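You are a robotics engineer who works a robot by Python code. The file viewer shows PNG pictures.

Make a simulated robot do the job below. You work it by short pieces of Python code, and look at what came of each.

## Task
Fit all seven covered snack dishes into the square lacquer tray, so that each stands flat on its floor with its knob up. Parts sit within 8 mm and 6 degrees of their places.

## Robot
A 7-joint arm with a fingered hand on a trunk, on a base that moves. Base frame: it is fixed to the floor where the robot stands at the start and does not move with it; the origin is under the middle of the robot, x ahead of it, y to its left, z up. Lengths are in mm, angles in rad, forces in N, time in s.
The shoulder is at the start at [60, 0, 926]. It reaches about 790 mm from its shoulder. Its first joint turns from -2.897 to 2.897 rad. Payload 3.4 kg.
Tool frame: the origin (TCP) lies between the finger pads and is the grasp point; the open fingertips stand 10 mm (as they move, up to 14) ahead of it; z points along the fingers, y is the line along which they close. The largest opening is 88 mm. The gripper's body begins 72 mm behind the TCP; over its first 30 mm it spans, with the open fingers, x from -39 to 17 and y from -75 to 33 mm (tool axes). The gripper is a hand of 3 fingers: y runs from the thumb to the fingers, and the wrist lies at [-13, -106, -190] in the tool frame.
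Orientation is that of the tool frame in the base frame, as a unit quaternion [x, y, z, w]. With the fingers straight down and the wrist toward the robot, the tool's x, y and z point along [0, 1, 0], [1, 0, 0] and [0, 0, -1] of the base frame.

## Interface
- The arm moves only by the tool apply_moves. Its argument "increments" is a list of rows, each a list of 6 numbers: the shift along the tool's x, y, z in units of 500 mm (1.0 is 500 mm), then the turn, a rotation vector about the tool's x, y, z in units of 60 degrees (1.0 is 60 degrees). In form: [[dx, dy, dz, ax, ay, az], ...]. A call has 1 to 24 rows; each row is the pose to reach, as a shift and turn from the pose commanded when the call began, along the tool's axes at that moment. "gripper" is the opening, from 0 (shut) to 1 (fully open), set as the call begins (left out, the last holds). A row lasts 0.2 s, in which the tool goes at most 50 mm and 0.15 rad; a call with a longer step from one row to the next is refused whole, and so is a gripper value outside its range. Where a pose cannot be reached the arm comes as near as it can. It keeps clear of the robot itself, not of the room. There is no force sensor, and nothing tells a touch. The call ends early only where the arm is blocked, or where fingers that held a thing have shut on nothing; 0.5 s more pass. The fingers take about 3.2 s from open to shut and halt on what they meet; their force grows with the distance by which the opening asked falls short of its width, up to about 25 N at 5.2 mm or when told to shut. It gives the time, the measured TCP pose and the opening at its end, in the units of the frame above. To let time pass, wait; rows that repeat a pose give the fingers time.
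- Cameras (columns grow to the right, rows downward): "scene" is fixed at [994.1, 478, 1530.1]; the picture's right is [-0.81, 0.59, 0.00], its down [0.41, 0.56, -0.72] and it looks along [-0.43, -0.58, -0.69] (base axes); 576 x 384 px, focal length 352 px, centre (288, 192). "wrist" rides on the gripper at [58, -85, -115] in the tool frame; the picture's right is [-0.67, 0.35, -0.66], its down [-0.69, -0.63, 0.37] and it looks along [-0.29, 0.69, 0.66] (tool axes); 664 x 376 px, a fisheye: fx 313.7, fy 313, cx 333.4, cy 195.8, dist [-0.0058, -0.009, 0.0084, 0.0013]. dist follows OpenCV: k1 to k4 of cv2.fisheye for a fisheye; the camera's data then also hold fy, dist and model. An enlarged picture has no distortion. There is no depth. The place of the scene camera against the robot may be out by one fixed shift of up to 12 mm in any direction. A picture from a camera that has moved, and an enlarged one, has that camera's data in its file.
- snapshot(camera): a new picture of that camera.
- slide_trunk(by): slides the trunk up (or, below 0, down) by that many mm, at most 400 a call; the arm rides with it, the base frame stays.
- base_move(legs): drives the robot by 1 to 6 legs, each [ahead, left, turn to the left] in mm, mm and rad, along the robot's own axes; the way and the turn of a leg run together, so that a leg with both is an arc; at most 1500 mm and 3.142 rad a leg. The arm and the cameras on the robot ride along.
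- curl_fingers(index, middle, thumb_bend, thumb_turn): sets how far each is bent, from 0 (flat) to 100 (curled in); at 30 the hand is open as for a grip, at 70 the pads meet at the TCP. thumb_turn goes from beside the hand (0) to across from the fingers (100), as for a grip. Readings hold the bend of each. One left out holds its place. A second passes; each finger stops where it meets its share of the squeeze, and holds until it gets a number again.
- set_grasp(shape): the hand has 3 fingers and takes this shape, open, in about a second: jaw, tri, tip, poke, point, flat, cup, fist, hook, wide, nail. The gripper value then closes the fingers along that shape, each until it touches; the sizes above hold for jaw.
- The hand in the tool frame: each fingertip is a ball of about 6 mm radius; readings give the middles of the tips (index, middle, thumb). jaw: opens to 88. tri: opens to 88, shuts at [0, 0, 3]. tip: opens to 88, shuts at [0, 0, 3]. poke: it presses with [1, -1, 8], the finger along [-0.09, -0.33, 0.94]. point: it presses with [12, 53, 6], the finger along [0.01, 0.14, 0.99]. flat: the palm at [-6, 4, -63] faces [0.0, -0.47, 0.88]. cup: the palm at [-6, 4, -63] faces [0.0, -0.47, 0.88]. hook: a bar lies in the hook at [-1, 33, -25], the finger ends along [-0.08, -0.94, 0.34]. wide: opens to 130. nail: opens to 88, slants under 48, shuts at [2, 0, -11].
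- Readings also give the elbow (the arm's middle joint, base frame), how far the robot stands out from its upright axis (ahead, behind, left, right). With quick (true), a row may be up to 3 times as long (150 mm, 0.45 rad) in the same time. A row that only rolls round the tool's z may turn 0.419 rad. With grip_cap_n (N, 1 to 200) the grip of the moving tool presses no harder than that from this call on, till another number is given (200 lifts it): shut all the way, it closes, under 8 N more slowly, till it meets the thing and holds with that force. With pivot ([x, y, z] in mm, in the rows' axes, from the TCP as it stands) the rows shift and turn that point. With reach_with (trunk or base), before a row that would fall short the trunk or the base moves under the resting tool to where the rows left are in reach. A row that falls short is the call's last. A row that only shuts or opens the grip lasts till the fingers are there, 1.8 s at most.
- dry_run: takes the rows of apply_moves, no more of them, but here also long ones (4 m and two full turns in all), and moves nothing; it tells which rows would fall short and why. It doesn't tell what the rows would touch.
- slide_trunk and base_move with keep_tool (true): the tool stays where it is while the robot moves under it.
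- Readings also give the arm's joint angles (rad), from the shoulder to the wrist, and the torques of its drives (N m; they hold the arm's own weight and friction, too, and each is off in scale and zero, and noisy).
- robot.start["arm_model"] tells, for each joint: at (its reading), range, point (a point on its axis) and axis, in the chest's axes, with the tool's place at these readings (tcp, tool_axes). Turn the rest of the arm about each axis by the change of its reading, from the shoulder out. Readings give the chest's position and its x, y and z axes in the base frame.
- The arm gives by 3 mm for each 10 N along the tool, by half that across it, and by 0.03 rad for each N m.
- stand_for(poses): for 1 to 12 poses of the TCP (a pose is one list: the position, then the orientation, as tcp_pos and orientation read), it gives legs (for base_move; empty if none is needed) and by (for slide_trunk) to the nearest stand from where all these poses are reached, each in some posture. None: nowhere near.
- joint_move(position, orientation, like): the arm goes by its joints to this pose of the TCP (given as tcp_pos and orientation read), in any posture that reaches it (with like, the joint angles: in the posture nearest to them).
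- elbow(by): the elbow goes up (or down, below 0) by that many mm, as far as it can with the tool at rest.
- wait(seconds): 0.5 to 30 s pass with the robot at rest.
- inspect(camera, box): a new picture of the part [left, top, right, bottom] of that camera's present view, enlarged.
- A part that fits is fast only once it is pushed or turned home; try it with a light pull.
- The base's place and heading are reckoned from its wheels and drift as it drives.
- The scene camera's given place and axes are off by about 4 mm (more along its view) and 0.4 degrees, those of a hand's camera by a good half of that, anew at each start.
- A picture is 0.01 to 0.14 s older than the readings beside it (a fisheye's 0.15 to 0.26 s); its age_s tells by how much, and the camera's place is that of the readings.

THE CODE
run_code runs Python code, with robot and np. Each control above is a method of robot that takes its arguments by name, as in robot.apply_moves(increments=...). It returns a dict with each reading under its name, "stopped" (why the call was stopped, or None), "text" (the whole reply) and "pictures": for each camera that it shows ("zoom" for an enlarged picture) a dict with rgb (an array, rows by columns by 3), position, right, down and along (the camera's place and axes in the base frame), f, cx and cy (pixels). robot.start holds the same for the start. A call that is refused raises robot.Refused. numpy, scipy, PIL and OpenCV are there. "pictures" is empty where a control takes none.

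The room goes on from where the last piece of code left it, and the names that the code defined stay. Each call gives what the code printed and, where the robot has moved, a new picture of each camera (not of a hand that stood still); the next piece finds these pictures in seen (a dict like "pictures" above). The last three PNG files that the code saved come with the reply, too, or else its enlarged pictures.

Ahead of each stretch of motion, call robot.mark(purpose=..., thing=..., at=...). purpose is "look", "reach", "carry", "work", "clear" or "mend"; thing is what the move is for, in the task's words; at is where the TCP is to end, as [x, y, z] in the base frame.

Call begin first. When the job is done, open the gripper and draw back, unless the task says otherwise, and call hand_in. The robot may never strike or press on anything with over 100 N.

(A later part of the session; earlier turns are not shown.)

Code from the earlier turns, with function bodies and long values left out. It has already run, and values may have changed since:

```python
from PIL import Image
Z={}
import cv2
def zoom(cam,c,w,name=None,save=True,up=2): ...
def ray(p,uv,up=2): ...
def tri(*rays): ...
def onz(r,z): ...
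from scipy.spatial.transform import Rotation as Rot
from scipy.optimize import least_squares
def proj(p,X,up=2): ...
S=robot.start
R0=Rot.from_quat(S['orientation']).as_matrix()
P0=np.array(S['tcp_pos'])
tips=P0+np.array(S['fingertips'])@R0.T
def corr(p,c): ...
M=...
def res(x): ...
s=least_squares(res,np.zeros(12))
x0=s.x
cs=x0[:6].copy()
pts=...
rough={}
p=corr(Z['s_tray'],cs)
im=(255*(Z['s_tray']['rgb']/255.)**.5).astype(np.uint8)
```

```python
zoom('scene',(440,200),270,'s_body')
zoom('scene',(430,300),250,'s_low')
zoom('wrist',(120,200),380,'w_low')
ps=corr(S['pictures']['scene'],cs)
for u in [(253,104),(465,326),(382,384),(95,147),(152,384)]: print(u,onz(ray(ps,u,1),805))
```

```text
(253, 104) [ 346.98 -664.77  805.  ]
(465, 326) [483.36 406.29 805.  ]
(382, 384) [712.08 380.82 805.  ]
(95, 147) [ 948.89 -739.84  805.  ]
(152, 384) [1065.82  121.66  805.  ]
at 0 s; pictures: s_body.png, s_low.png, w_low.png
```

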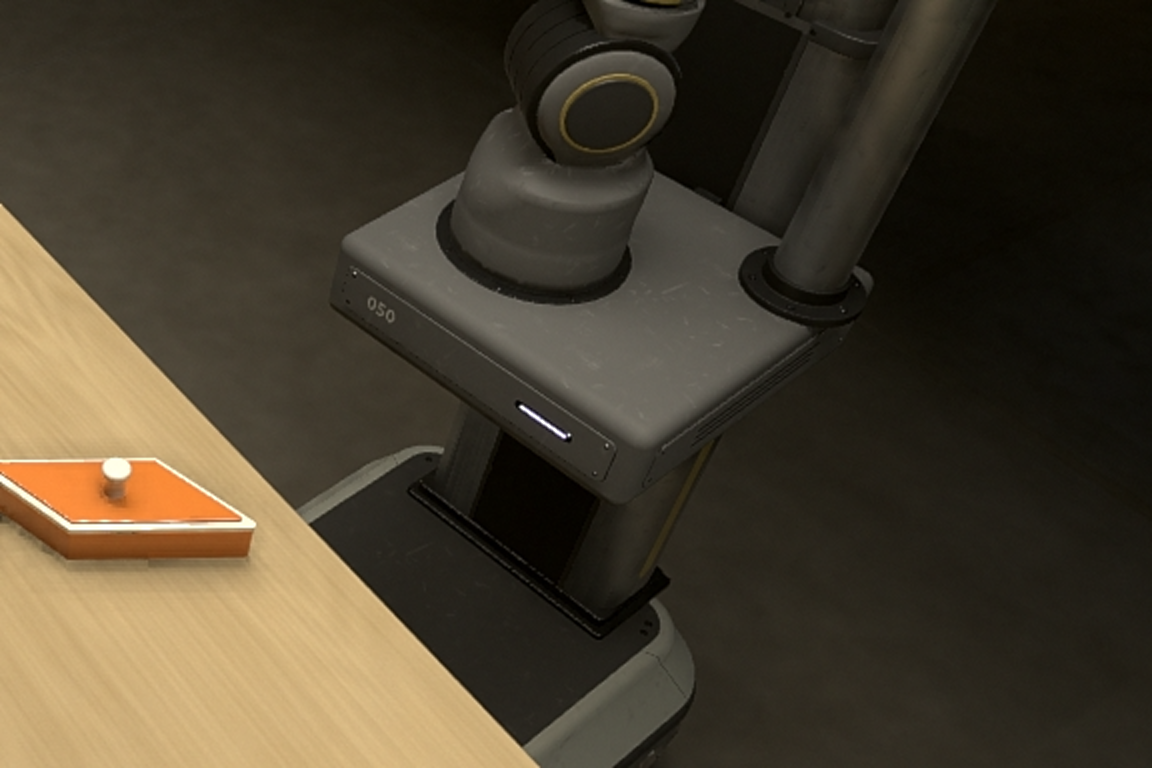

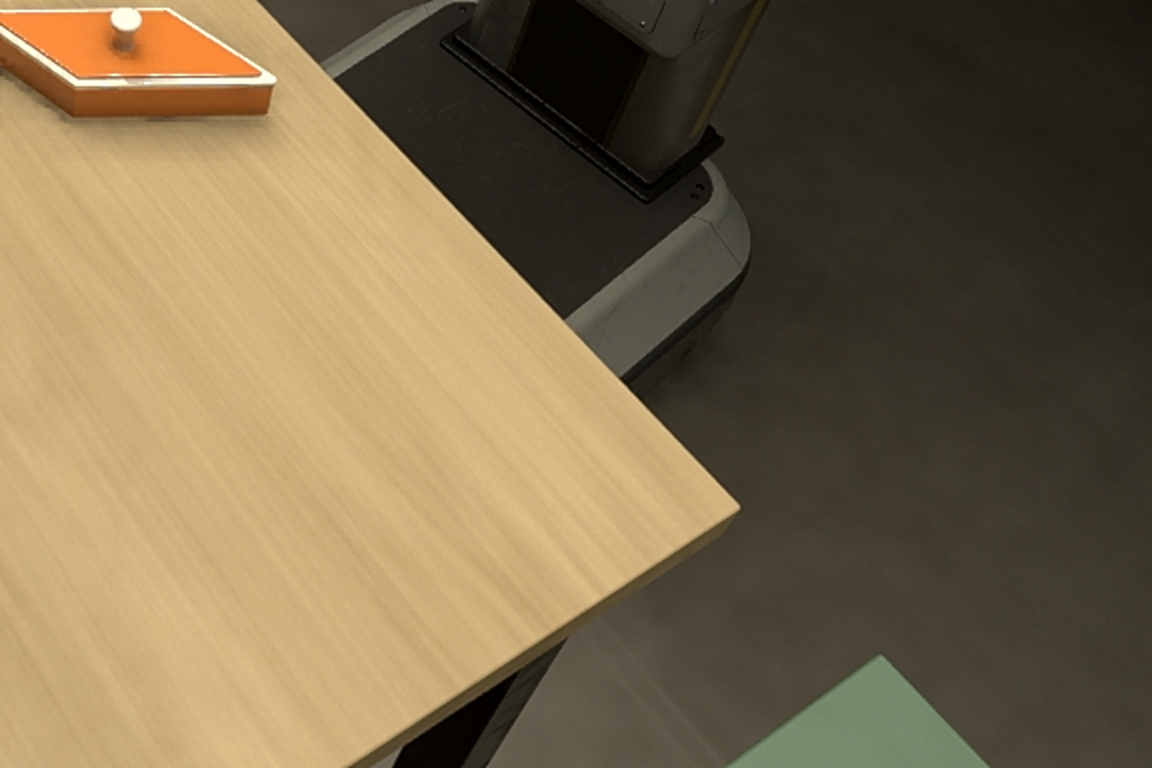

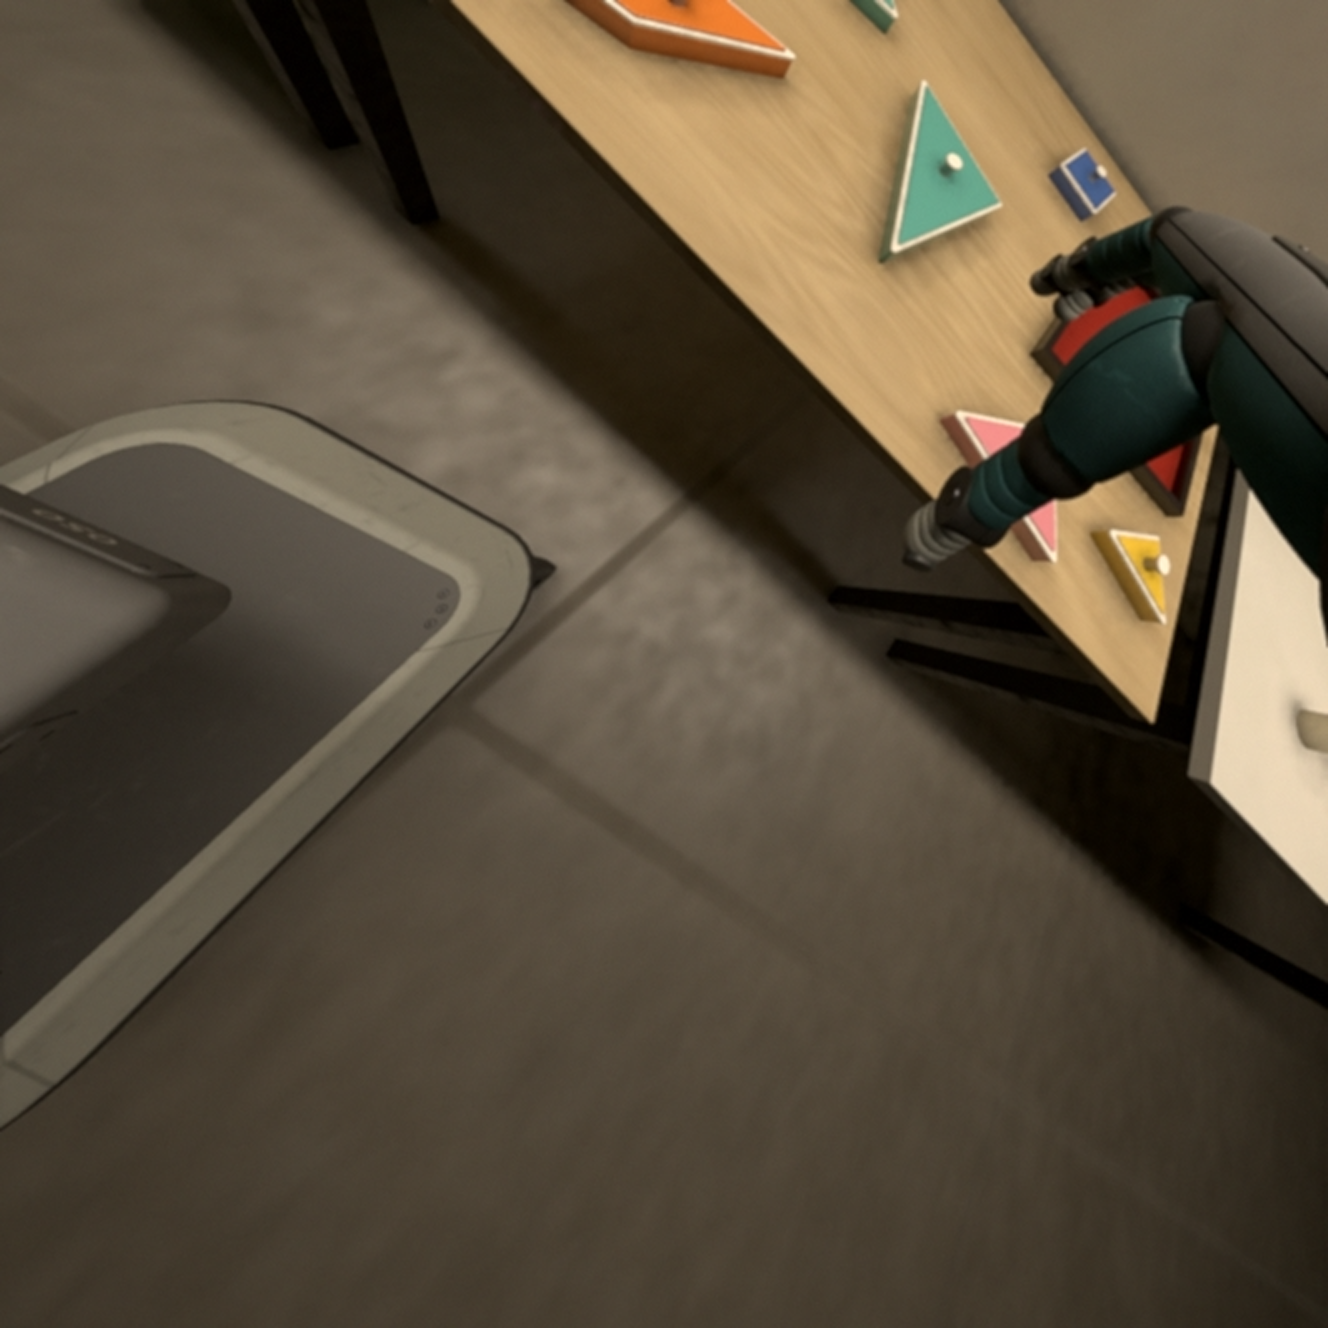

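```python
p=corr(Z['s_body'],cs)
for u in [(343,238),(640,447),(868,272),(535,250)]: print('top',u,onz(ray(p,u),773))
for z in (690,700,710): print(z,onz(ray(p,(332,303)),z),onz(ray(p,(617,503)),z))
for u in [(410,490),(600,637)]: print('col',onz(ray(p,u),200))
w=corr(Z['w_low'],x0[6:])
for u in [(412,223),(438,218),(830,598),(838,588),(890,652),(340,148)]: print('leg',onz(ray(w,u),0))
for u in [(290,410),(510,528),(555,567),(500,640)]: print('base',onz(ray(w,u),120))
print('box',onz(ray(w,(165,590)),773),onz(ray(w,(230,595)),700))
for u in [(460,0),(1153,722)]: print('edge',onz(ray(w,u),805))
print('other table',onz(ray(w,(1210,780)),805),onz(ray(ps,(245,95),1),805),tri(ray(w,(1210,780)),ray(ps,(245,94),1)))
```

```text
top (343, 238) [177.84 -91.49 773.  ]
top (640, 447) [184.73 185.94 773.  ]
top (868, 272) [-118.39  178.79  773.  ]
top (535, 250) [ 67.17   8.74 773.  ]
690 [161.19 -98.5  690.  ] [158.46 178.96 690.  ]
700 [171.09 -91.77 700.  ] [168.4  182.39 700.  ]
710 [180.99 -85.04 710.  ] [178.33 185.83 710.  ]
col [-150.18 -145.34  200.  ]
col [-151.37  115.1   200.  ]
leg [515.71 359.38   0.  ]
leg [544.35 350.51   0.  ]
leg [ 394.66 -626.87    0.  ]
leg [ 416.28 -630.69    0.  ]
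leg [ 372.12 -808.72    0.  ]
leg [544.22 507.37   0.  ]
base [245.8  158.14 120.  ]
base [ 250.03 -116.82  120.  ]
base [ 237.54 -197.15  120.  ]
base [ 151.79 -214.28  120.  ]
box [179.56 -95.59 773.  ] [174.97 -96.18 700.  ]
edge [443.17  90.32 805.  ]
edge [ 341.6  -666.39  805.  ]
other table [ 329.79 -761.29  805.  ] [ 333.96 -749.57  805.  ] (array([ 329.3 , -758.06,  805.76]), [array([-0.1,  0.6, -0.9]), array([ 0.1, -0.6,  0.9])])
at 0 s; pictures: none, as the robot has not moved
```

```python
from scipy.ndimage import map_coordinates, gaussian_filter1d
def shape0(kind,a):
    s=a/4
    P={'L':[(-2,0),(2,0),(0,2)],'M':[(-2**.5,0),(2**.5,0),(0,2**.5)],'S':[(-1,0),(1,0),(0,1)],
       'Q':[(0,0),(2**.5,0),(2**.5,2**.5),(0,2**.5)],'P':[(0,0),(2,0),(1,1),(-1,1)]}[kind]
    P=np.array(P,float)*s
    return P-P.mean(0)
def inset(P,d):
    E=np.roll(P,-1,0)-P;E/=np.linalg.norm(E,axis=1)[:,None];N=np.stack([E[:,1],-E[:,0]],1);N0=np.roll(N,1,0)
    return P-d*(N+N0)/(1+(N*N0).sum(1))[:,None]
KIND=dict(L1='L',L2='L',med='M',y1='S',y2='S',sq='Q',par='P')
def R2(a): a=np.radians(a);return np.array([[np.cos(a),-np.sin(a)],[np.sin(a),np.cos(a)]])
pose={}
for n,k in KIND.items():
    C=rough[n][0];best=min((np.linalg.norm((shape0(k,228)@R2(a).T+C.mean(0))[:,None]-C[None],axis=2).min(1).sum(),a) for a in np.arange(-180,180,.25))
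    pose[n]=np.array([*C.mean(0),805,best[1],0,0]);print(n,best)
def up(name,box,f=5,out='a.png',g=1):
    im=Z[name]['rgb'][box[1]//2:box[3]//2,box[0]//2:box[2]//2]
    im=(255*(im/255.)**g).astype(np.uint8)
    Image.fromarray(cv2.resize(im,None,fx=f,fy=f,interpolation=cv2.INTER_CUBIC)).save(out)
up('s_tray',(680,30,900,200),8,'a.png',.45)
up('w_yp',(860,600,1160,860),6,'b.png',.5)
zoom('wrist',(392,352),60,'w_y1')
```

```text
L1 (np.float64(2.823715995168244), np.float64(-153.0))
L2 (np.float64(3.175986369405986), np.float64(51.5))
med (np.float64(6.823346464789276), np.float64(-107.5))
y1 (np.float64(9.881292273912084), np.float64(-109.75))
y2 (np.float64(7.441999354903013), np.float64(96.75))
sq (np.float64(2.862362979914918), np.float64(-100.5))
par (np.float64(7.550569661094341), np.float64(-35.75))
at 0 s; pictures: a.png, b.png, w_y1.png
```

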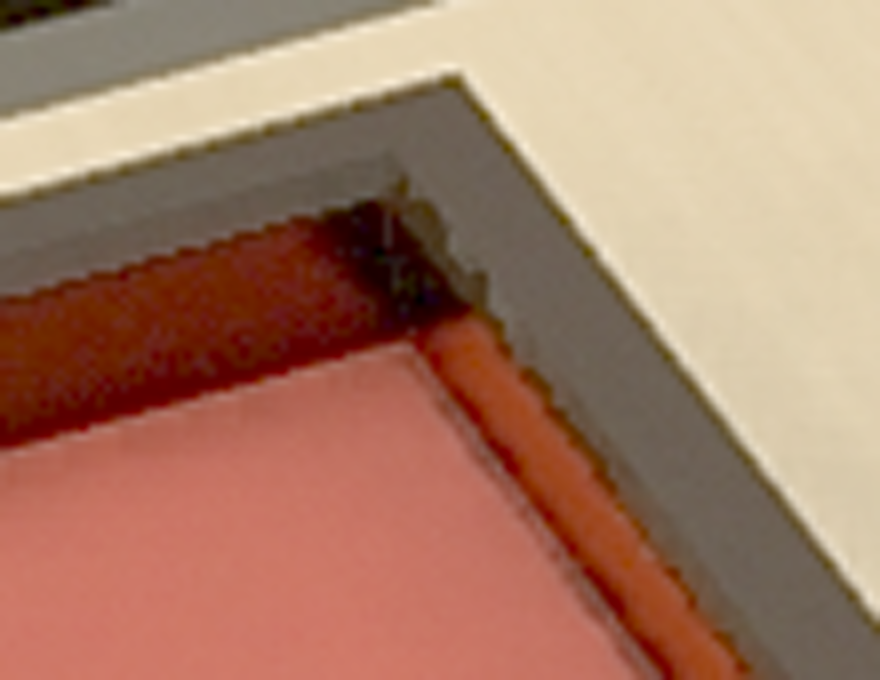

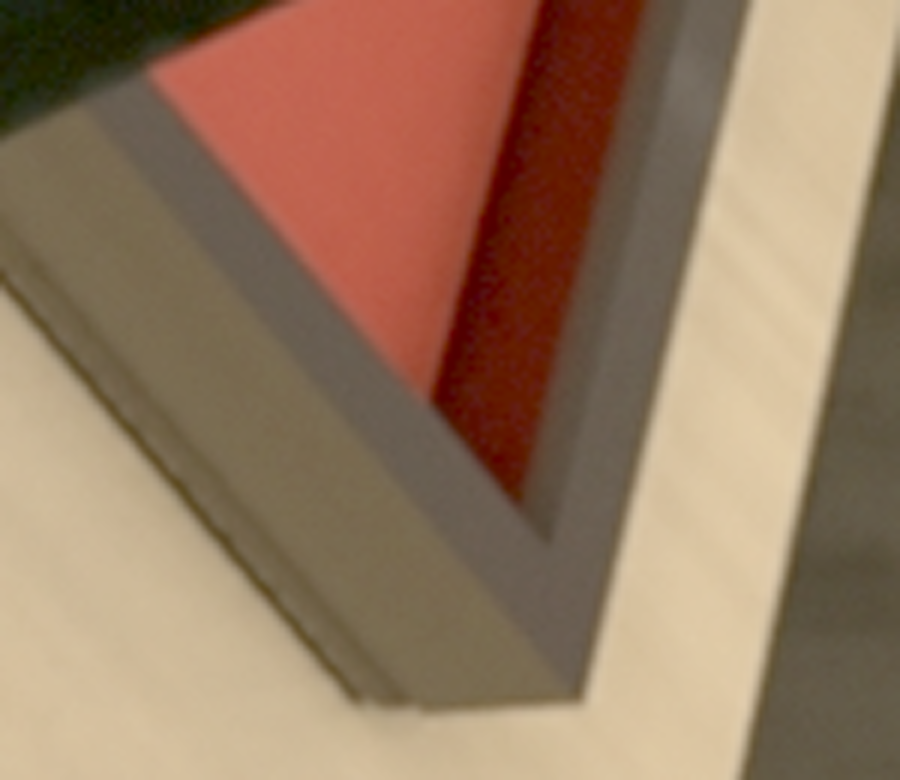

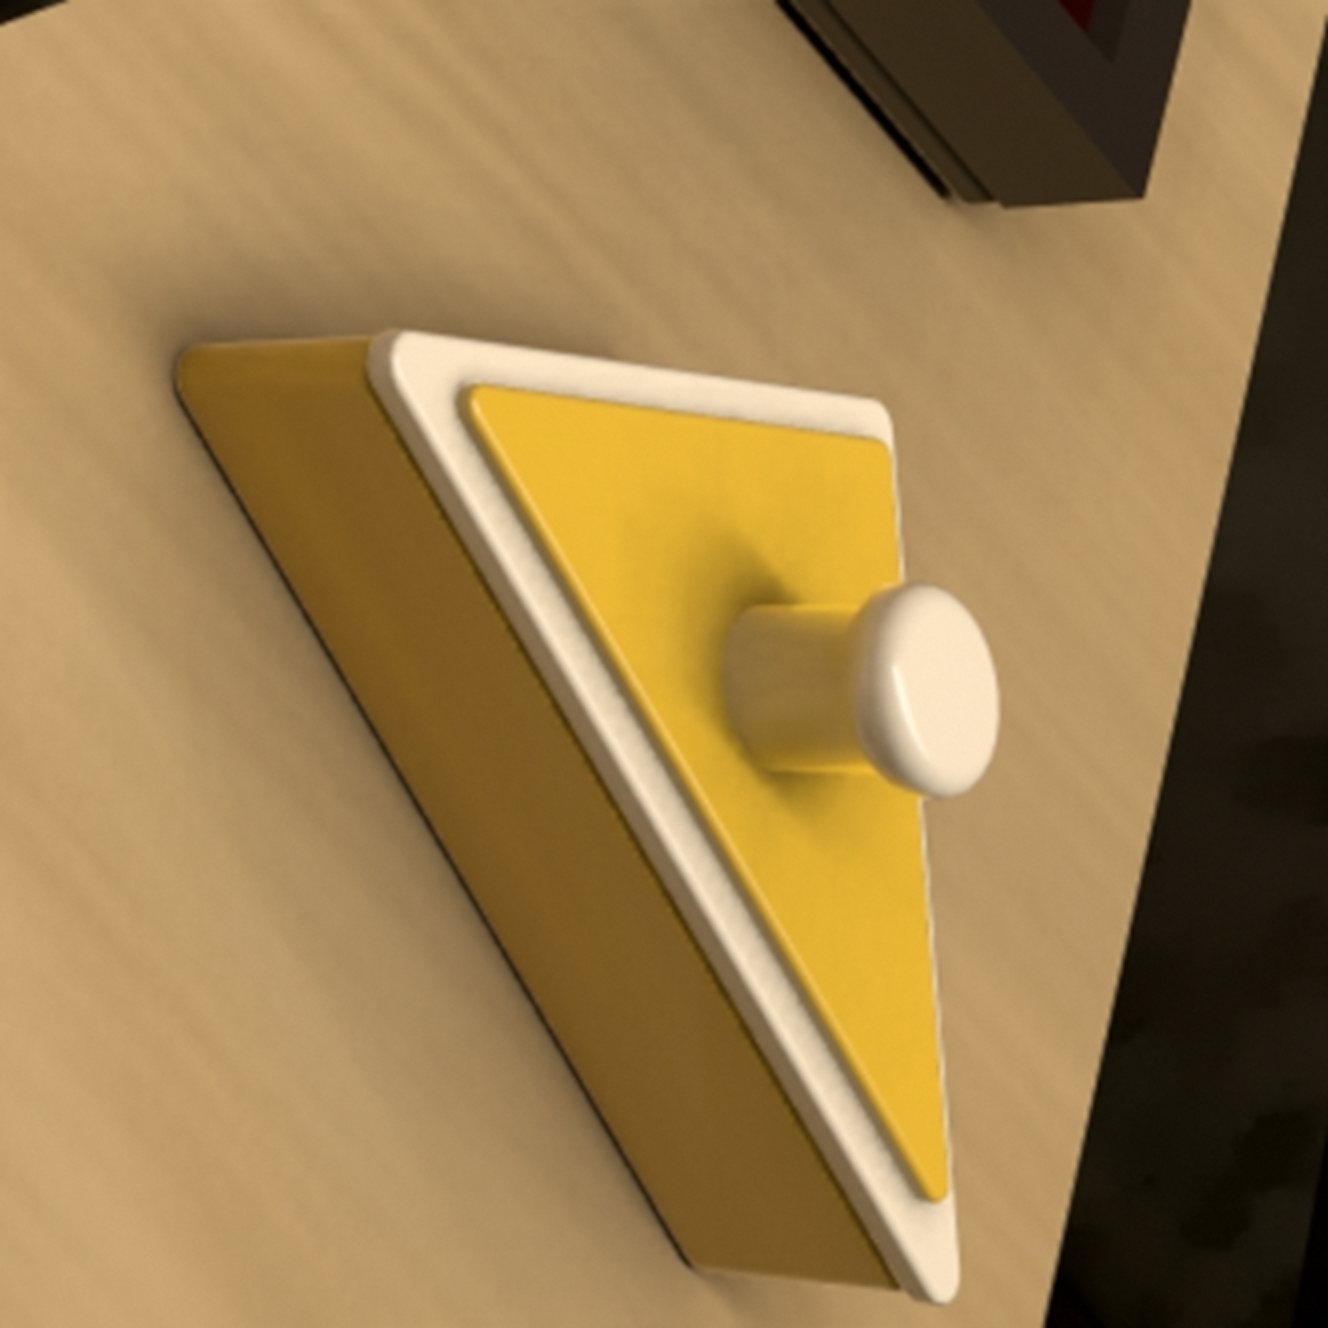

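```python
G=dict(a=232.,d0=1.,dl=3.5,H=28.,hl=1.5,t=3.,db=.5,r=.8,rl=.7,hk=50.5,rk=9.,rb=2.5,To=131.,Ti=118.,Th=23.,Tf=6.,Tc=2.,Tcz=3.)
pose['tray']=np.array([671.5,-525,805,-7.3,0,0])
def RP(q): return (Rot.from_rotvec(np.radians([q[4],q[5],0]))*Rot.from_euler('z',q[3],degrees=True)).as_matrix()
def sil(X,N,cam,r):
    V=X-cam;a=(V*N).sum(-1);b=V[...,2];h=np.hypot(a,b)
    return X+r*((-b/h)[:,None]*N+(a/h)[:,None]*np.array([0,0,1.]))
SQ=np.array([(-1,-1),(1,-1),(1,1),(-1,1.)])
def epts(n,ty,i,ts,g,cam):
    # points in the object's frame; cam in the object's frame
    if ty=='K':
        N=np.stack([np.cos(ts),np.sin(ts),0*ts],1)
        return sil(N*(g['rk']-g['rb'])+[0,0,g['hk']-g['rb']],N,cam,g['rb']),N
    r=0
    if n=='tray':
        h,z={'O':(g['To'],g['Th']),'F':(g['Ti'],g['Tf']),'W':(g['Ti'],g['Th']-g['Tcz']),'I':(g['Ti']+g['Tc'],g['Th']),'J':(g['Ti'],g['Th']-g['Tcz']),'N':(g['To'],g['Th'])}[ty];P=SQ*h
    else:
        d,z,r={'A':(g['r'],g['H']-g['r'],g['r']),'B':(g['dl']+g['rl'],g['H']+g['hl']-g['rl'],g['rl']),'C':(g['dl'],g['H'],0),'D':(0.1,g['H']-g['t'],0),'E':(g['db'],0,0)}[ty]
        P=inset(shape0(KIND[n],g['a']),g['d0']+d)
    a,b=P[i],P[(i+1)%len(P)];e=(b-a)/np.linalg.norm(b-a)
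    X=np.c_[a+ts[:,None]*(b-a),np.full(len(ts),z)];N=np.tile([e[1],-e[0],0],(len(ts),1))
    return (sil(X,N,cam,r) if r else X),N
def wpts(n,ty,i,ts,g,q,p):
    Rm=RP(q);X,N=epts(n,ty,i,ts,g,(p['position']-q[:3])@Rm)
    return X@Rm.T+q[:3],N@Rm.T
def inpoly(P,X):
    E=np.roll(P,-1,0)-P
    return ((E[None,:,0]*(X[:,None,1]-P[None,:,1])-E[None,:,1]*(X[:,None,0]-P[None,:,0]))>0).all(1)
def occl(X,n,ty,p,poses,g):
    o=np.zeros(len(X),bool)
    for m,q in poses.items():
        Rm=RP(q);x=(X-q[:3])@Rm;c=(p['position']-q[:3])@Rm
        def at(z): 
            s=(z-x[:,2])/(c[2]-x[:,2]);return (x+s[:,None]*(c-x))[:,:2],s>0
        if m=='tray':
            if n!='tray':
                y,ok=at(g['Th']);mx=abs(y).max(1);o|=ok&(((mx>g['Ti']-1)&(mx<g['To']+2))|((mx>g['Ti'])!=(abs(x[:,:2]).max(1)>g['Ti']+4)))
            continue
        if m!=n:
            P=inset(shape0(KIND[m],g['a']),g['d0']-(2 if (n=='tray' or ty=='E') else .3))
            for z in np.linspace(0,g['H'],6):
                y,ok=at(z);o|=ok&inpoly(P,y)
        if not(m==n and ty=='K'):
            for z in np.linspace(g['H']+3,g['hk'],4):
                y,ok=at(z);o|=ok&(np.linalg.norm(y,axis=1)<g['rk']+2)
    return o
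def feat(p,k):
    if 'F'+k not in p:
        im=p['rgb'].astype(float)
        p['F'+k]={'min':lambda:im.min(2),'lum':lambda:im.mean(2),'red':lambda:im[...,0]-im[...,1],'sred':lambda:30*(im[...,0]**.5-im[...,1]**.5),'sl':lambda:40*im[...,1]**.5}[k]()
    return p['F'+k]
TY=dict(A=('min',-1,25,1),B=('min',1,25,1),C=('min',1,25,1),D=('min',-1,25,.7),E=('lum',1,12,.25),K=('min',-1,25,.7),O=('lum',1,30,1),F=('red',-1,25,.7),W=('sred',-1,25,.5),I=('red',-1,25,1),J=('red',-1,25,1),N=('sl',1,10,.4))
def find(p,n,poses,g,sr=2.,types=None,step=4.):
    q=poses[n];Rm=RP(q);cam=(p['position']-q[:3])@Rm;out=[]
    P=SQ*g['Ti'] if n=='tray' else shape0(KIND[n],g['a']);L=[]
    for i in range(len(P)):
        a,b=P[i],P[(i+1)%len(P)];l=np.linalg.norm(b-a);e=(b-a)/l;s=(cam[:2]-a)@[e[1],-e[0]]/(cam[2]-25)
        ts=np.linspace(8/l,1-8/l,int(l/step/(1.6 if n=='tray' else 1)))
        if n=='tray': tys=('OFW' if s<-.35 else 'O') if s<0 else ('IN' if s>g['Tc']/g['Tcz'] else 'JN' if s>.3 else 'J')
        else: tys='AB' if s<0 else ('CDE' if s>.3 else 'CD' if s>.08 else '')
        L+=[(t,i,ts) for t in tys]
    if n!='tray': L.append(('K',0,np.arctan2(-cam[1],-cam[0])+np.linspace(-2.,2.,17)))
    Hh,W=p['rgb'].shape[:2]
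    for ty,i,ts in L:
        if types and ty not in types: continue
        X,N=wpts(n,ty,i,ts,g,q,p);dep=(X-p['position'])@p['along']
        if dep.max()<30: continue
        u=proj(p,X,1);T=proj(p,wpts(n,ty,i,ts+1e-3,g,q,p)[0],1)-u;T/=np.linalg.norm(T,axis=1)[:,None]
        nn=np.stack([T[:,1],-T[:,0]],1);nn*=np.sign(((proj(p,X+N*.1,1)-u)*nn).sum(1))[:,None]
        ins=(dep>30)&(u[:,0]>0)&(u[:,1]>0)&(u[:,0]<W)&(u[:,1]<Hh)
        if ins.sum()<3: continue
        sc=p['f']/np.median(dep[ins]);R=max(sr*sc,2.)+1.5
        ok=ins&(u[:,0]>R)&(u[:,1]>R)&(u[:,0]<W-R)&(u[:,1]<Hh-R)&~occl(X,n,ty,p,poses,g)
        if 'hide' in p: ok&=~p['hide'](X)
        ss=np.arange(-R-3,R+3,.25);fk,sg,th,w=TY[ty];F=feat(p,fk)
        pr=np.mean([map_coordinates(F,[(u[:,1,None]+T[:,1,None]*k+nn[:,1,None]*ss-.5),(u[:,0,None]+T[:,0,None]*k+nn[:,0,None]*ss-.5)],order=1,mode='nearest') for k in(-2,-1,0,1,2)],0)
        gr=sg*gaussian_filter1d(pr,2.5,axis=1,order=1)[:,12:-12];j=gr.argmax(1);ar=np.arange(len(j))
        ok&=(j>0)&(j<gr.shape[1]-1);j=np.clip(j,1,gr.shape[1]-2)
        ok&=sg*(pr[ar,j+12+7]-pr[ar,j+12-7])>th
        y0,y1,y2=gr[ar,j-1],gr[ar,j],gr[ar,j+1];off=ss[j+12]+.25*np.clip(.5*(y0-y2)/(y0-2*y1+y2-1e-9),-1,1)
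        if ok.sum()>=3: out.append(dict(n=n,ty=ty,i=i,ts=ts[ok],u=(u+nn*off[:,None])[ok],nn=nn[ok],w=w/np.hypot(.3,.12*sc),sc=sc))
    return out
def eres(o,g,q,p): return ((proj(p,wpts(o['n'],o['ty'],o['i'],o['ts'],g,q,p)[0],1)-o['u'])*o['nn']).sum(1)
def overlay(p,obs,poses,g,out='a.png',f=2):
    im=cv2.resize(p['rgb'],None,fx=f,fy=f,interpolation=cv2.INTER_CUBIC).copy()
    for o in obs:
        m=proj(p,wpts(o['n'],o['ty'],o['i'],o['ts'],g,poses[o['n']],p)[0],f)
        for a,b in zip(m,o['u']*f):
            cv2.circle(im,tuple(np.int32((b-.5)*16).tolist()),24,(255,0,255),-1,cv2.LINE_AA,4);cv2.circle(im,tuple(np.int32((a-.5)*16).tolist()),20,(0,0,255),-1,cv2.LINE_AA,4)
    if out: Image.fromarray(im).save(out)
    return im
names=list(pose)
ims=['s_yp','s_tray','s_L1','s_sq','s_par','s_L2','s_y2','w_L1','w_par','w_yp','w_y1']
gk=list(G);G0=dict(G);gs=dict.fromkeys(gk,2.);gs.update(a=10,r=.2,rl=.2,rb=.4,db=.3,Tc=1,Tcz=1,To=5,Ti=5)
def unpack(x):
    g=dict(zip(gk,x[13:13+len(gk)]));y=x[13+len(gk):].reshape(-1,3)
    return g,{n:np.array([a[0],a[1],x[12],a[2],0,0]) for n,a in zip(names,y)},{k:corr(Z[k],x[:6] if k[0]=='s' else x[6:12]) for k in ims}
x=np.r_[x0,805,[G[k] for k in gk],np.array([pose[n][[0,1,3]] for n in names]).ravel()]
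import time;t0=time.time()
for sr in (2.,1.,.6):
    g,po,cams=unpack(x);OB={k:[o for n in names for o in find(cams[k],n,po,g,sr)] for k in ims}
    def res(x):
        g,po,cams=unpack(x)
        r=np.concatenate([eres(o,g,po[o['n']],cams[k])*o['w'] for k in ims for o in OB[k]])
        r=np.sign(r)*np.sqrt(2*(np.sqrt(1+r*r)-1))*.4
        return np.r_[r,((proj(corr(Z['s_hand'],x[:6]),tips)-[(388,697),(350,688),(621,600)])/5).ravel(),x[:3]/8,x[3:6]/.3,x[6:9]/2,x[9:12]/.25,[(g[k]-G0[k])/gs[k] for k in gk]]
    s=least_squares(res,x,max_nfev=8);x=s.x;print(s.cost,len(s.fun),time.time()-t0)
g,po,cams=unpack(x);print(x[:13]);print({k:round(float(v),2) for k,v in g.items()});print(po)
overlay(cams['s_tray'],OB['s_tray'],po,g,'a.png');overlay(cams['s_yp'],OB['s_yp'],po,g,'b.png');overlay(cams['w_y1'],OB['w_y1'],po,g,'c.png')
```

```text
150.65903165310914 3611 6.5172295570373535
150.12524963771799 3806 13.13768744468689
145.57321113851995 3820 18.8348548412323
[ -4.62  -8.72  -5.36  -0.8   -0.06   0.11  -0.7   -0.33   3.03  -0.15   0.24  -0.08 803.08]
{'a': 236.72, 'd0': 0.83, 'dl': 3.89, 'H': 29.45, 'hl': 1.72, 't': 1.07, 'db': 0.23, 'r': 1.01, 'rl': 0.46, 'hk': 53.17, 'rk': 8.42, 'rb': 2.1, 'To': 131.89, 'Ti': 120.1, 'Th': 24.86, 'Tf': 6.74, 'Tc': 1.65, 'Tcz': 3.35}
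{'L1': array([ 627.86, -188.81,  803.08, -152.97,    0.  ,    0.  ]), 'L2': array([793.74,  75.81, 803.08,  51.8 ,   0.  ,   0.  ]), 'med': array([ 434.88, -415.49,  803.08, -107.46,    0.  ,    0.  ]), 'y1': array([ 441.75, -590.79,  803.08, -110.67,    0.  ,    0.  ]), 'y2': array([987.96,  92.03, 803.08,  96.86,   0.  ,   0.  ]), 'sq': array([ 846.15, -333.26,  803.08, -101.02,    0.  ,    0.  ]), 'par': array([541.4 ,  37.37, 803.08, -35.47,   0.  ,   0.  ]), 'tray': array([ 669.92, -530.8 ,  803.08,   -7.44,    0.  ,    0.  ])}
at 0 s; pictures: a.png, b.png, c.png
```

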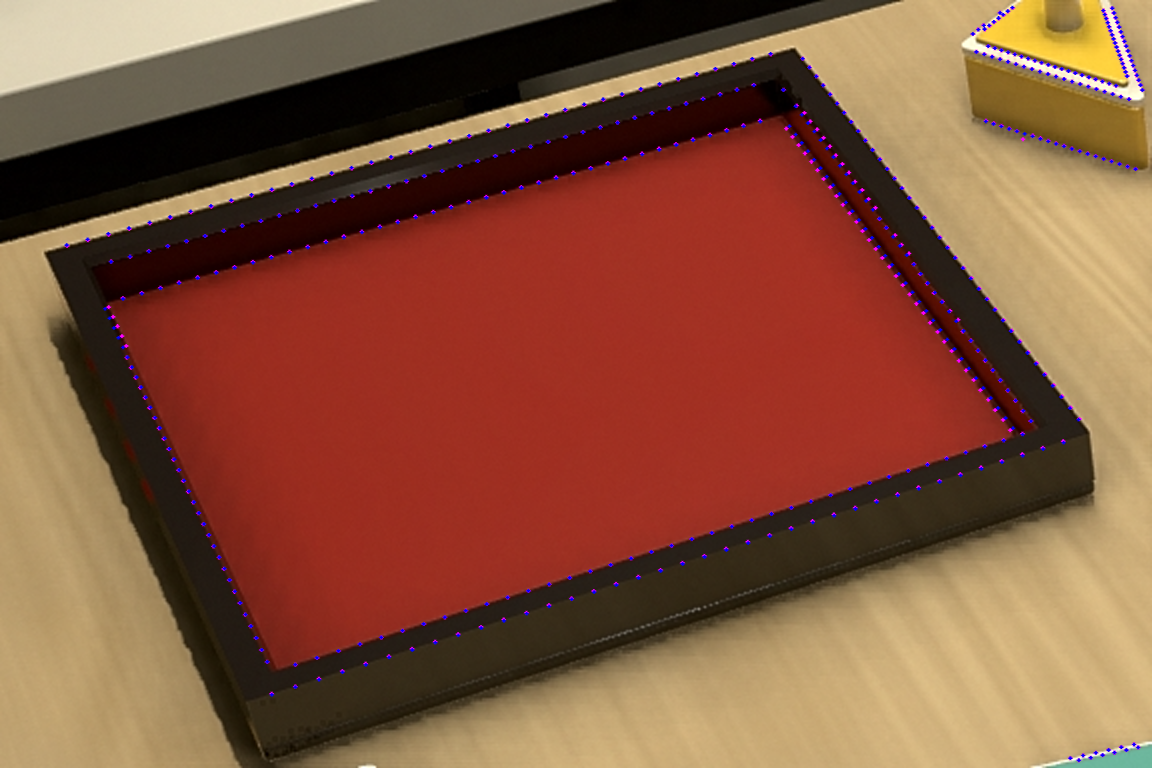

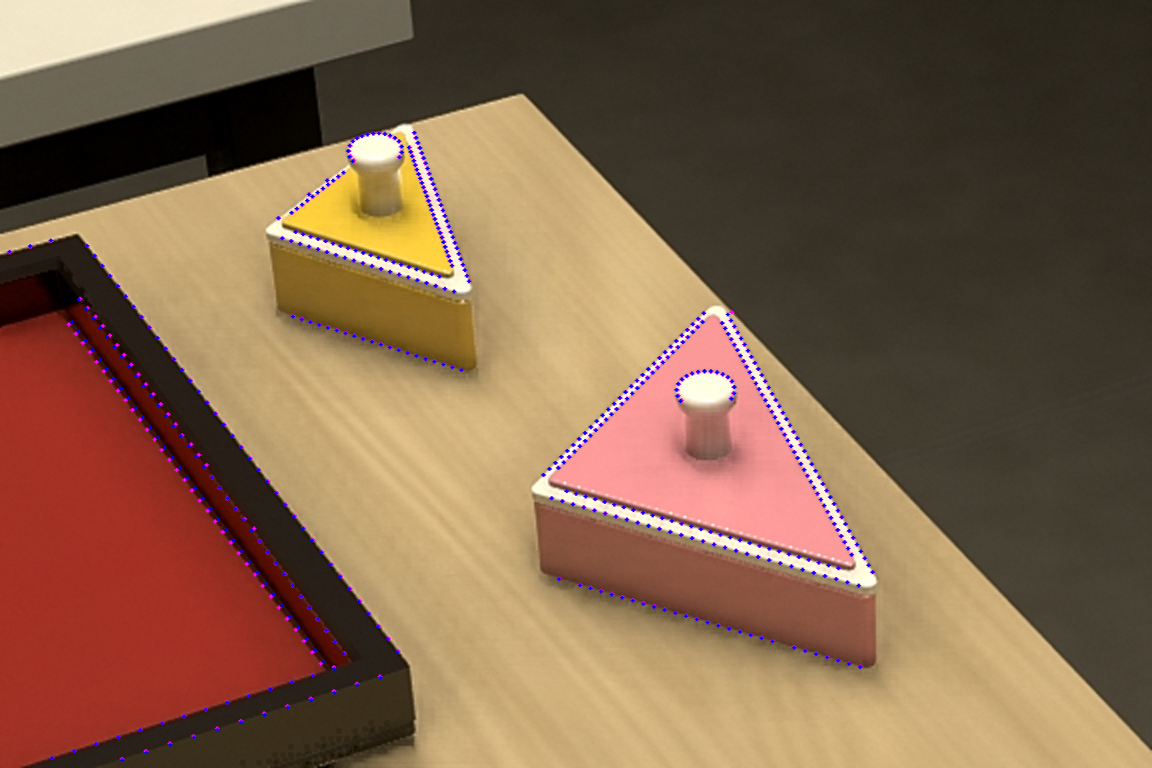

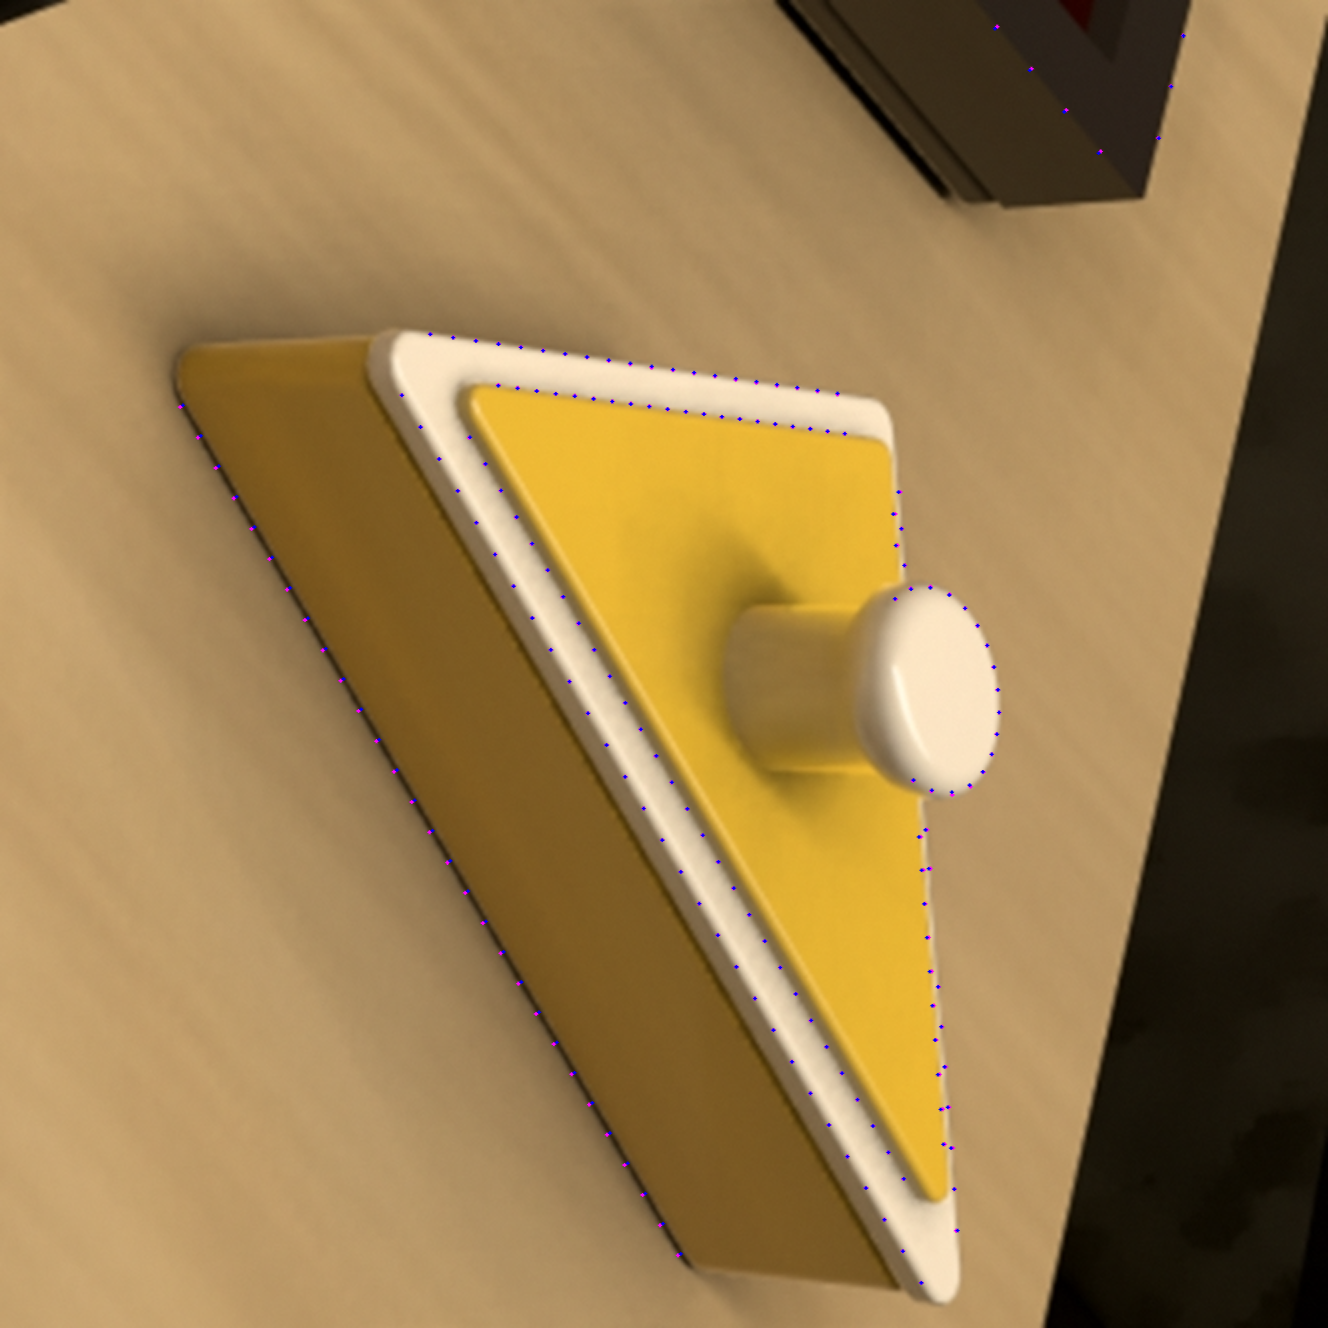

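```python
G=dict(g);pose=po;xb=x.copy()
AM=S['arm_model'];LIM=np.array(AM['range']);AX=np.array(AM['axis']);AX/=np.linalg.norm(AX,axis=1)[:,None];PT=np.array(AM['point'])
def fk(q,full=False):
    Rm=np.eye(3);t=np.zeros(3);ax=[];pt=[]
    for i in range(7):
        ax.append(Rm@AX[i]);pt.append(Rm@PT[i]+t)
        r=cv2.Rodrigues(AX[i]*(q[i]-AM['at'][i]))[0];t=Rm@(PT[i]-r@PT[i])+t;Rm=Rm@r
    p=Rm@np.array(AM['tcp'])+t;Rt=Rm@np.array(AM['tool_axes']).T
    return (p,Rt,np.array(ax),np.array(pt)) if full else (p,Rt)
def tool(yaw,pitch=0,roll=0): return Rot.from_euler('z',yaw,degrees=True).as_matrix()@Rot.from_euler('yx',[-pitch,roll],degrees=True).as_matrix()@np.array([[0,1,0],[1,0,0],[0,0,-1.]])
for q4 in (0.035,.3,.5,.7,1,1.6,2.2,2.56):
    q=np.array(AM['at']);q[3]=q4;p,Rt,ax,pt=fk(q,True);print(q4,np.linalg.norm(pt[5]-pt[1]),(pt[5]-p)@Rt)
# layout in the tray frame (units a/4)
LAY0=dict(La=('L',[(-2,-2),(2,-2),(0,0)]),Lb=('L',[(-2,2),(-2,-2),(0,0)]),M=('M',[(2,0),(2,2),(0,2)]),Q=('Q',[(0,0),(1,-1),(2,0),(1,1)]),Se=('S',[(2,-2),(2,0),(1,-1)]),Sc=('S',[(0,0),(1,1),(-1,1)]),P=('P',[(-1,1),(1,1),(0,2),(-2,2)]))
LAY={}
for n,(k,C) in LAY0.items():
    C=np.array(C)*G['a']/4;b=min((round(np.linalg.norm((shape0(k,G['a'])@R2(a).T+C.mean(0))[:,None]-C[None],axis=2).min(1).sum(),3),a) for a in range(-180,180,45));LAY[n]=np.array([*C.mean(0),b[1]]);print(n,b,LAY[n])
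wrap=lambda a,m=360:(a+m/2)%m-m/2
SYM=dict(L=360,M=360,S=360,Q=90,P=180)
for rot in (0,90,180,270):
    print('rot',rot)
    for n,(k,_) in LAY0.items():
        th=pose['tray'][3]+rot;c=pose['tray'][:2]+R2(th)@LAY[n][:2]
        print('  ',n,c,{m:round(float(wrap(th+LAY[n][2]-pose[m][3],SYM[k]))) for m in KIND if KIND[m]==k})
```

```text
0.035 572.1482660616366 [ -12.68 -105.89 -189.8 ]
0.3 574.9123410904184 [ -12.68 -105.89 -189.8 ]
0.5 570.3715762532335 [ -12.68 -105.89 -189.8 ]
0.7 560.176495119197 [ -12.68 -105.89 -189.8 ]
1 534.5259972206583 [ -12.68 -105.89 -189.8 ]
1.6 448.4537453548299 [ -12.68 -105.89 -189.8 ]
2.2 323.21447319944383 [ -12.68 -105.89 -189.8 ]
2.56 234.38489990570838 [ -12.68 -105.89 -189.8 ]
La (np.float64(0.0), 0) [  0.   -78.91   0.  ]
Lb (np.float64(0.0), -90) [-78.91   0.   -90.  ]
M (np.float64(0.0), -45) [ 78.91  78.91 -45.  ]
Q (np.float64(0.0), -135) [  59.18    0.   -135.  ]
Se (np.float64(0.0), 90) [ 98.63 -59.18  90.  ]
Sc (np.float64(0.0), -180) [   0.     39.45 -180.  ]
P (np.float64(0.0), -180) [ -29.59   88.77 -180.  ]
rot 0
   La [ 659.69 -609.04] {'L1': 146, 'L2': -59}
   Lb [ 591.68 -520.58] {'L1': 56, 'L2': -149}
   M [ 758.38 -462.78] {'med': 55}
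   Q [ 728.6  -538.47] {'sq': -41}
   Se [ 760.05 -602.26] {'y1': -167, 'y2': -14}
   Sc [ 675.03 -491.68] {'y1': -77, 'y2': 76}
   P [ 652.08 -438.94] {'par': 28}
rot 90
   La [ 748.16 -541.02] {'L1': -124, 'L2': 31}
   Lb [ 659.69 -609.04] {'L1': 146, 'L2': -59}
   M [ 601.9  -442.34] {'med': 145}
   Q [ 677.58 -472.12] {'sq': -41}
   Se [ 741.38 -440.66] {'y1': -77, 'y2': 76}
   Sc [ 630.8  -525.69] {'y1': 13, 'y2': 166}
   P [ 578.06 -548.64] {'par': -62}
rot 180
   La [ 680.14 -452.56] {'L1': -34, 'L2': 121}
   Lb [ 748.16 -541.02] {'L1': -124, 'L2': 31}
   M [ 581.45 -598.82] {'med': -125}
   Q [ 611.24 -523.13] {'sq': -41}
   Se [ 579.78 -459.34] {'y1': 13, 'y2': 166}
   Sc [ 664.81 -569.92] {'y1': 103, 'y2': -104}
   P [ 687.76 -622.65] {'par': 28}
rot 270
   La [ 591.68 -520.58] {'L1': 56, 'L2': -149}
   Lb [ 680.14 -452.56] {'L1': -34, 'L2': 121}
   M [ 737.93 -619.26] {'med': -35}
   Q [ 662.25 -589.48] {'sq': -41}
   Se [ 598.46 -620.93] {'y1': 103, 'y2': -104}
   Sc [ 709.04 -535.91] {'y1': -167, 'y2': -14}
   P [ 761.77 -512.96] {'par': -62}
at 0 s; pictures: none, as the robot has not moved
```

```python
def ik(P,Rt,chest,q0,q3=None):
    q=np.array(q0,float)
    for it in range(200):
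        p,Rm,ax,pt=fk(q,True);e=np.r_[(np.array(P)-chest-p)/300,Rot.from_matrix(Rt@Rm.T).as_rotvec()]
        if np.linalg.norm(e)<1e-4: break
        J=np.r_[np.cross(ax,p-pt).T/300,ax.T]
        if q3 is not None: J[:,2]=0;q[2]=q3
        d=J.T@np.linalg.solve(J@J.T+1e-3*np.eye(6),e);q=np.clip(q+d*min(1,.2/abs(d).max()),LIM[:,0],LIM[:,1])
    return q,np.linalg.norm(e)
SLOT=dict(L1='Lb',L2='La',par='P',y1='Sc',med='M',sq='Q',y2='Se')
def slot(n,lay=None):
    l=(lay or LAY)[SLOT[n]];th=pose['tray'][3];return np.r_[pose['tray'][:2]+R2(th)@l[:2],th+l[2]]
for n,chest in [('L1',0),('L2',0),('par',0),('y1',0),('med',0),('sq',1),('y2',1)]:
    ch=np.array([[148,-155,1096],[338,-90,1096]][chest]);t=slot(n);d=wrap(t[2]-pose[n][3],SYM[KIND[n]]);print(n,round(d))
    az=np.degrees(np.arctan2(*(pose[n][:2]-ch[:2]-[60,0])[::-1]));az2=np.degrees(np.arctan2(*(t[:2]-ch[:2]-[60,0])[::-1]))
    mid=round((az+az2-d)/2)
    for y in (mid-20,mid,mid+20):
        qa,ea=ik([*pose[n][:2],847],tool(y),ch,AM['at'],0);qb,eb=ik([*t[:2],854],tool(y+d),ch,AM['at'],0)
        print('  ',y,qa,round(ea,3),qb,round(eb,3))
```

```text
L1 56
   -72 [-0.17  0.65  0.    1.93 -1.04  0.76  2.28] 0.0 [ 0.9   0.81  0.    1.6   1.12  0.39 -1.59] 0.0
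   -52 [-0.12  0.58  0.    2.08 -1.38  0.55  2.27] 0.0 [ 0.94  0.9   0.    1.43  0.95  0.67 -1.73] 0.0
   -32 [-0.04  0.53  0.    2.18 -1.9   0.36  2.42] 0.0 [ 0.96  1.03  0.    1.18  0.8   0.96 -1.86] 0.0
L2 -59
   -2 [-0.43  1.12  0.    1.03 -0.63  0.48  0.96] 0.0 [ 0.76  1.14  0.    0.97 -0.44  0.45  0.66] 0.0
   18 [-0.36  1.1   0.    1.08 -0.1   0.32  0.13] 0.0 [ 0.83  1.14  0.    0.97  0.17  0.4  -0.24] 0.0
   38 [-0.3   1.14  0.    0.98  0.52  0.45 -0.77] 0.0 [ 0.89  1.23  0.    0.79  0.55  0.61 -0.89] 0.0
par 28
   -35 [-0.79  0.57  0.    2.1  -1.14  0.71  2.38] 0.0 [ 0.7   0.79  0.    1.63  1.15  0.37 -1.6 ] 0.0
   -15 [-0.74  0.5   0.    2.24 -1.54  0.53  2.43] 0.0 [ 0.75  0.88  0.    1.46  0.98  0.65 -1.74] 0.0
   5 [-0.64  0.45  0.    2.33 -2.13  0.38  2.63] 0.0 [ 0.77  1.    0.    1.23  0.82  0.93 -1.86] 0.0
y1 -77
   -30 [ 1.24  0.75  0.    1.75  1.28  0.43 -1.86] 0.0 [ 0.45  1.15  0.    0.95 -0.75  1.07  1.8 ] 0.0
   -10 [ 1.28  0.83  0.    1.58  1.02  0.69 -1.91] 0.0 [ 0.48  1.    0.    1.23 -0.86  0.75  1.64] 0.0
   10 [ 1.3   0.95  0.    1.36  0.83  0.95 -2.01] 0.0 [ 0.53  0.91  0.    1.4  -0.93  0.46  1.41] 0.0
med 55
   -87 [ 0.64  0.4   0.    2.43 -1.84  0.5   2.64] 0.0 [ 0.52  1.08  0.    1.07 -0.06  0.34  0.08] 0.0
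   -67 [ 0.77  0.37  0.    2.51  0.63 -0.41 -0.26] 0.0 [ 0.59  1.14  0.    0.98  0.52  0.47 -0.78] 0.0
   -47 [ 0.92  0.36  0.    2.51  2.86  0.38 -3.  ] 0.06 [ 0.64  1.29  0.    0.69  0.65  0.78 -1.16] 0.0
sq -41
   -40 [ 0.48  0.71  0.    1.82  1.42 -0.13 -1.24] 0.0 [ 0.85  0.85  0.    1.53 -1.04  0.39  1.47] 0.0
   -20 [ 0.57  0.72  0.    1.79  1.64  0.13 -1.82] 0.0 [ 0.93  0.82  0.    1.57 -0.67  0.13  0.78] 0.0
   0 [ 0.64  0.77  0.    1.7   1.25  0.39 -1.76] 0.0 [ 1.01  0.84  0.    1.53  0.9   0.22 -1.12] 0.0
y2 -14
   -32 [-0.43  1.2   0.    0.88 -0.76  0.83  1.45] 0.0 [ 1.01  1.09  0.    1.07  0.34  0.37 -0.48] 0.0
   -12 [-0.38  1.08  0.    1.1  -0.74  0.52  1.16] 0.0 [ 1.07  1.18  0.    0.89  0.64  0.62 -1.05] 0.0
   8 [-0.31  1.04  0.    1.18 -0.35  0.3   0.47] 0.0 [ 1.11  1.53  0.    0.24  0.62  1.07 -1.22] 0.0
at 0 s; pictures: none, as the robot has not moved
```

```python
for ch in ([165,-165,926],[165,-165,986]):
  ch=np.array(ch);print(ch)
  for n in ['L1','L2','par','y1','med','sq']:
    t=slot(n);d=wrap(t[2]-pose[n][3],SYM[KIND[n]]);print(n,round(d))
    az=np.degrees(np.arctan2(*(pose[n][:2]-ch[:2]-[60,0])[::-1]));az2=np.degrees(np.arctan2(*(t[:2]-ch[:2]-[60,0])[::-1]))
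    y=round((az+az2-d)/2)
    for z in (847,905):
        qa,ea=ik([*pose[n][:2],z],tool(y),ch,AM['at'],0);qb,eb=ik([*t[:2],z],tool(y+d),ch,AM['at'],0)
        print('  ',y,qa,round(ea,3),qb,round(eb,3))
cs=xb[:6].copy();ps=corr(S['pictures']['scene'],cs)
for u in [(253,104),(465,326)]: print(u,onz(ray(ps,u,1),803))
```

```text
[ 165 -165  926]
L1 56
   -52 [-0.16  0.08  0.    2.09 -0.82  0.81  1.6 ] 0.0 [ 0.96  0.52  0.    1.48  0.71  0.91 -1.41] 0.0
   -52 [-0.16 -0.01  0.    1.99 -0.71  0.95  1.43] 0.0 [ 0.96  0.47  0.    1.37  0.64  1.03 -1.28] 0.0
L2 -59
   18 [-0.39  0.75  0.    1.11 -0.08  0.64  0.13] 0.0 [ 0.84  0.78  0.    1.06  0.12  0.66 -0.18] 0.0
   18 [-0.39  0.72  0.    0.97 -0.07  0.8   0.11] 0.0 [ 0.84  0.76  0.    0.91  0.1   0.83 -0.16] 0.0
par 28
   -14 [-0.8  -0.03  0.    2.21 -0.83  0.79  1.6 ] 0.0 [ 0.76  0.5   0.    1.51  0.71  0.89 -1.4 ] 0.0
   -14 [-0.8  -0.12  0.    2.11 -0.71  0.93  1.42] 0.0 [ 0.76  0.45  0.    1.4   0.64  1.02 -1.28] 0.0
y1 -77
   -11 [ 1.31  0.43  0.    1.61  0.74  0.93 -1.53] 0.0 [ 0.47  0.64  0.    1.29 -0.68  0.98  1.39] 0.0
   -11 [ 1.31  0.37  0.    1.51  0.67  1.06 -1.4 ] 0.0 [ 0.47  0.6   0.    1.17 -0.63  1.11  1.27] 0.0
med 55
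   -67 [ 0.79 -0.34  0.    2.51 -0.57  0.42  0.84] 0.0 [ 0.59  0.77  0.    1.07  0.35  0.72 -0.58] 0.0
   -67 [ 0.79 -0.44  0.    2.38 -0.39  0.62  0.63] 0.0 [ 0.59  0.75  0.    0.93  0.3   0.88 -0.51] 0.0
sq -41
   -5 [ 0.32  0.93  0.    0.8   0.2   0.78 -0.33] 0.0 [ 0.63  0.8   0.    1.03 -0.17  0.68  0.28] 0.0
   -5 [ 0.32  0.96  0.    0.57  0.17  0.99 -0.28] 0.0 [ 0.63  0.78  0.    0.88 -0.15  0.85  0.24] 0.0
[ 165 -165  986]
L1 56
   -52 [-0.16  0.21  0.    2.15 -0.98  0.69  1.82] 0.0 [ 0.96  0.62  0.    1.54  0.81  0.79 -1.55] 0.0
   -52 [-0.16  0.08  0.    2.09 -0.82  0.8   1.6 ] 0.0 [ 0.96  0.53  0.    1.48  0.71  0.9  -1.41] 0.0
L2 -59
   18 [-0.39  0.83  0.    1.18 -0.1   0.49  0.16] 0.0 [ 0.84  0.85  0.    1.14  0.14  0.51 -0.22] 0.0
   18 [-0.39  0.75  0.    1.11 -0.08  0.63  0.13] 0.0 [ 0.84  0.78  0.    1.06  0.12  0.66 -0.19] 0.0
par 28
   -14 [-0.8   0.12  0.    2.28 -1.02  0.66  1.85] 0.0 [ 0.76  0.6   0.    1.57  0.81  0.78 -1.55] 0.0
   -14 [-0.8  -0.02  0.    2.21 -0.83  0.78  1.6 ] 0.0 [ 0.76  0.51  0.    1.51  0.72  0.88 -1.41] 0.0
y1 -77
   -11 [ 1.31  0.53  0.    1.67  0.84  0.82 -1.68] 0.0 [ 0.47  0.72  0.    1.36 -0.76  0.87  1.51] 0.0
   -11 [ 1.31  0.43  0.    1.62  0.75  0.93 -1.53] 0.0 [ 0.47  0.64  0.    1.29 -0.69  0.97  1.39] 0.0
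med 55
   -67 [ 0.79 -0.16  0.    2.57 -1.14  0.25  1.44] 0.042 [ 0.59  0.84  0.    1.15  0.43  0.58 -0.68] 0.0
   -67 [ 0.79 -0.33  0.    2.51 -0.58  0.42  0.85] 0.0 [ 0.59  0.77  0.    1.08  0.35  0.71 -0.59] 0.0
sq -41
   -5 [ 0.32  0.99  0.    0.9   0.24  0.63 -0.38] 0.0 [ 0.63  0.87  0.    1.11 -0.21  0.54  0.33] 0.0
   -5 [ 0.32  0.93  0.    0.81  0.2   0.78 -0.33] 0.0 [ 0.63  0.8   0.    1.03 -0.17  0.68  0.28] 0.0
(253, 104) [ 342.57 -674.43  803.  ]
(465, 326) [483.13 401.41 803.  ]
at 0 s; pictures: none, as the robot has not moved
```

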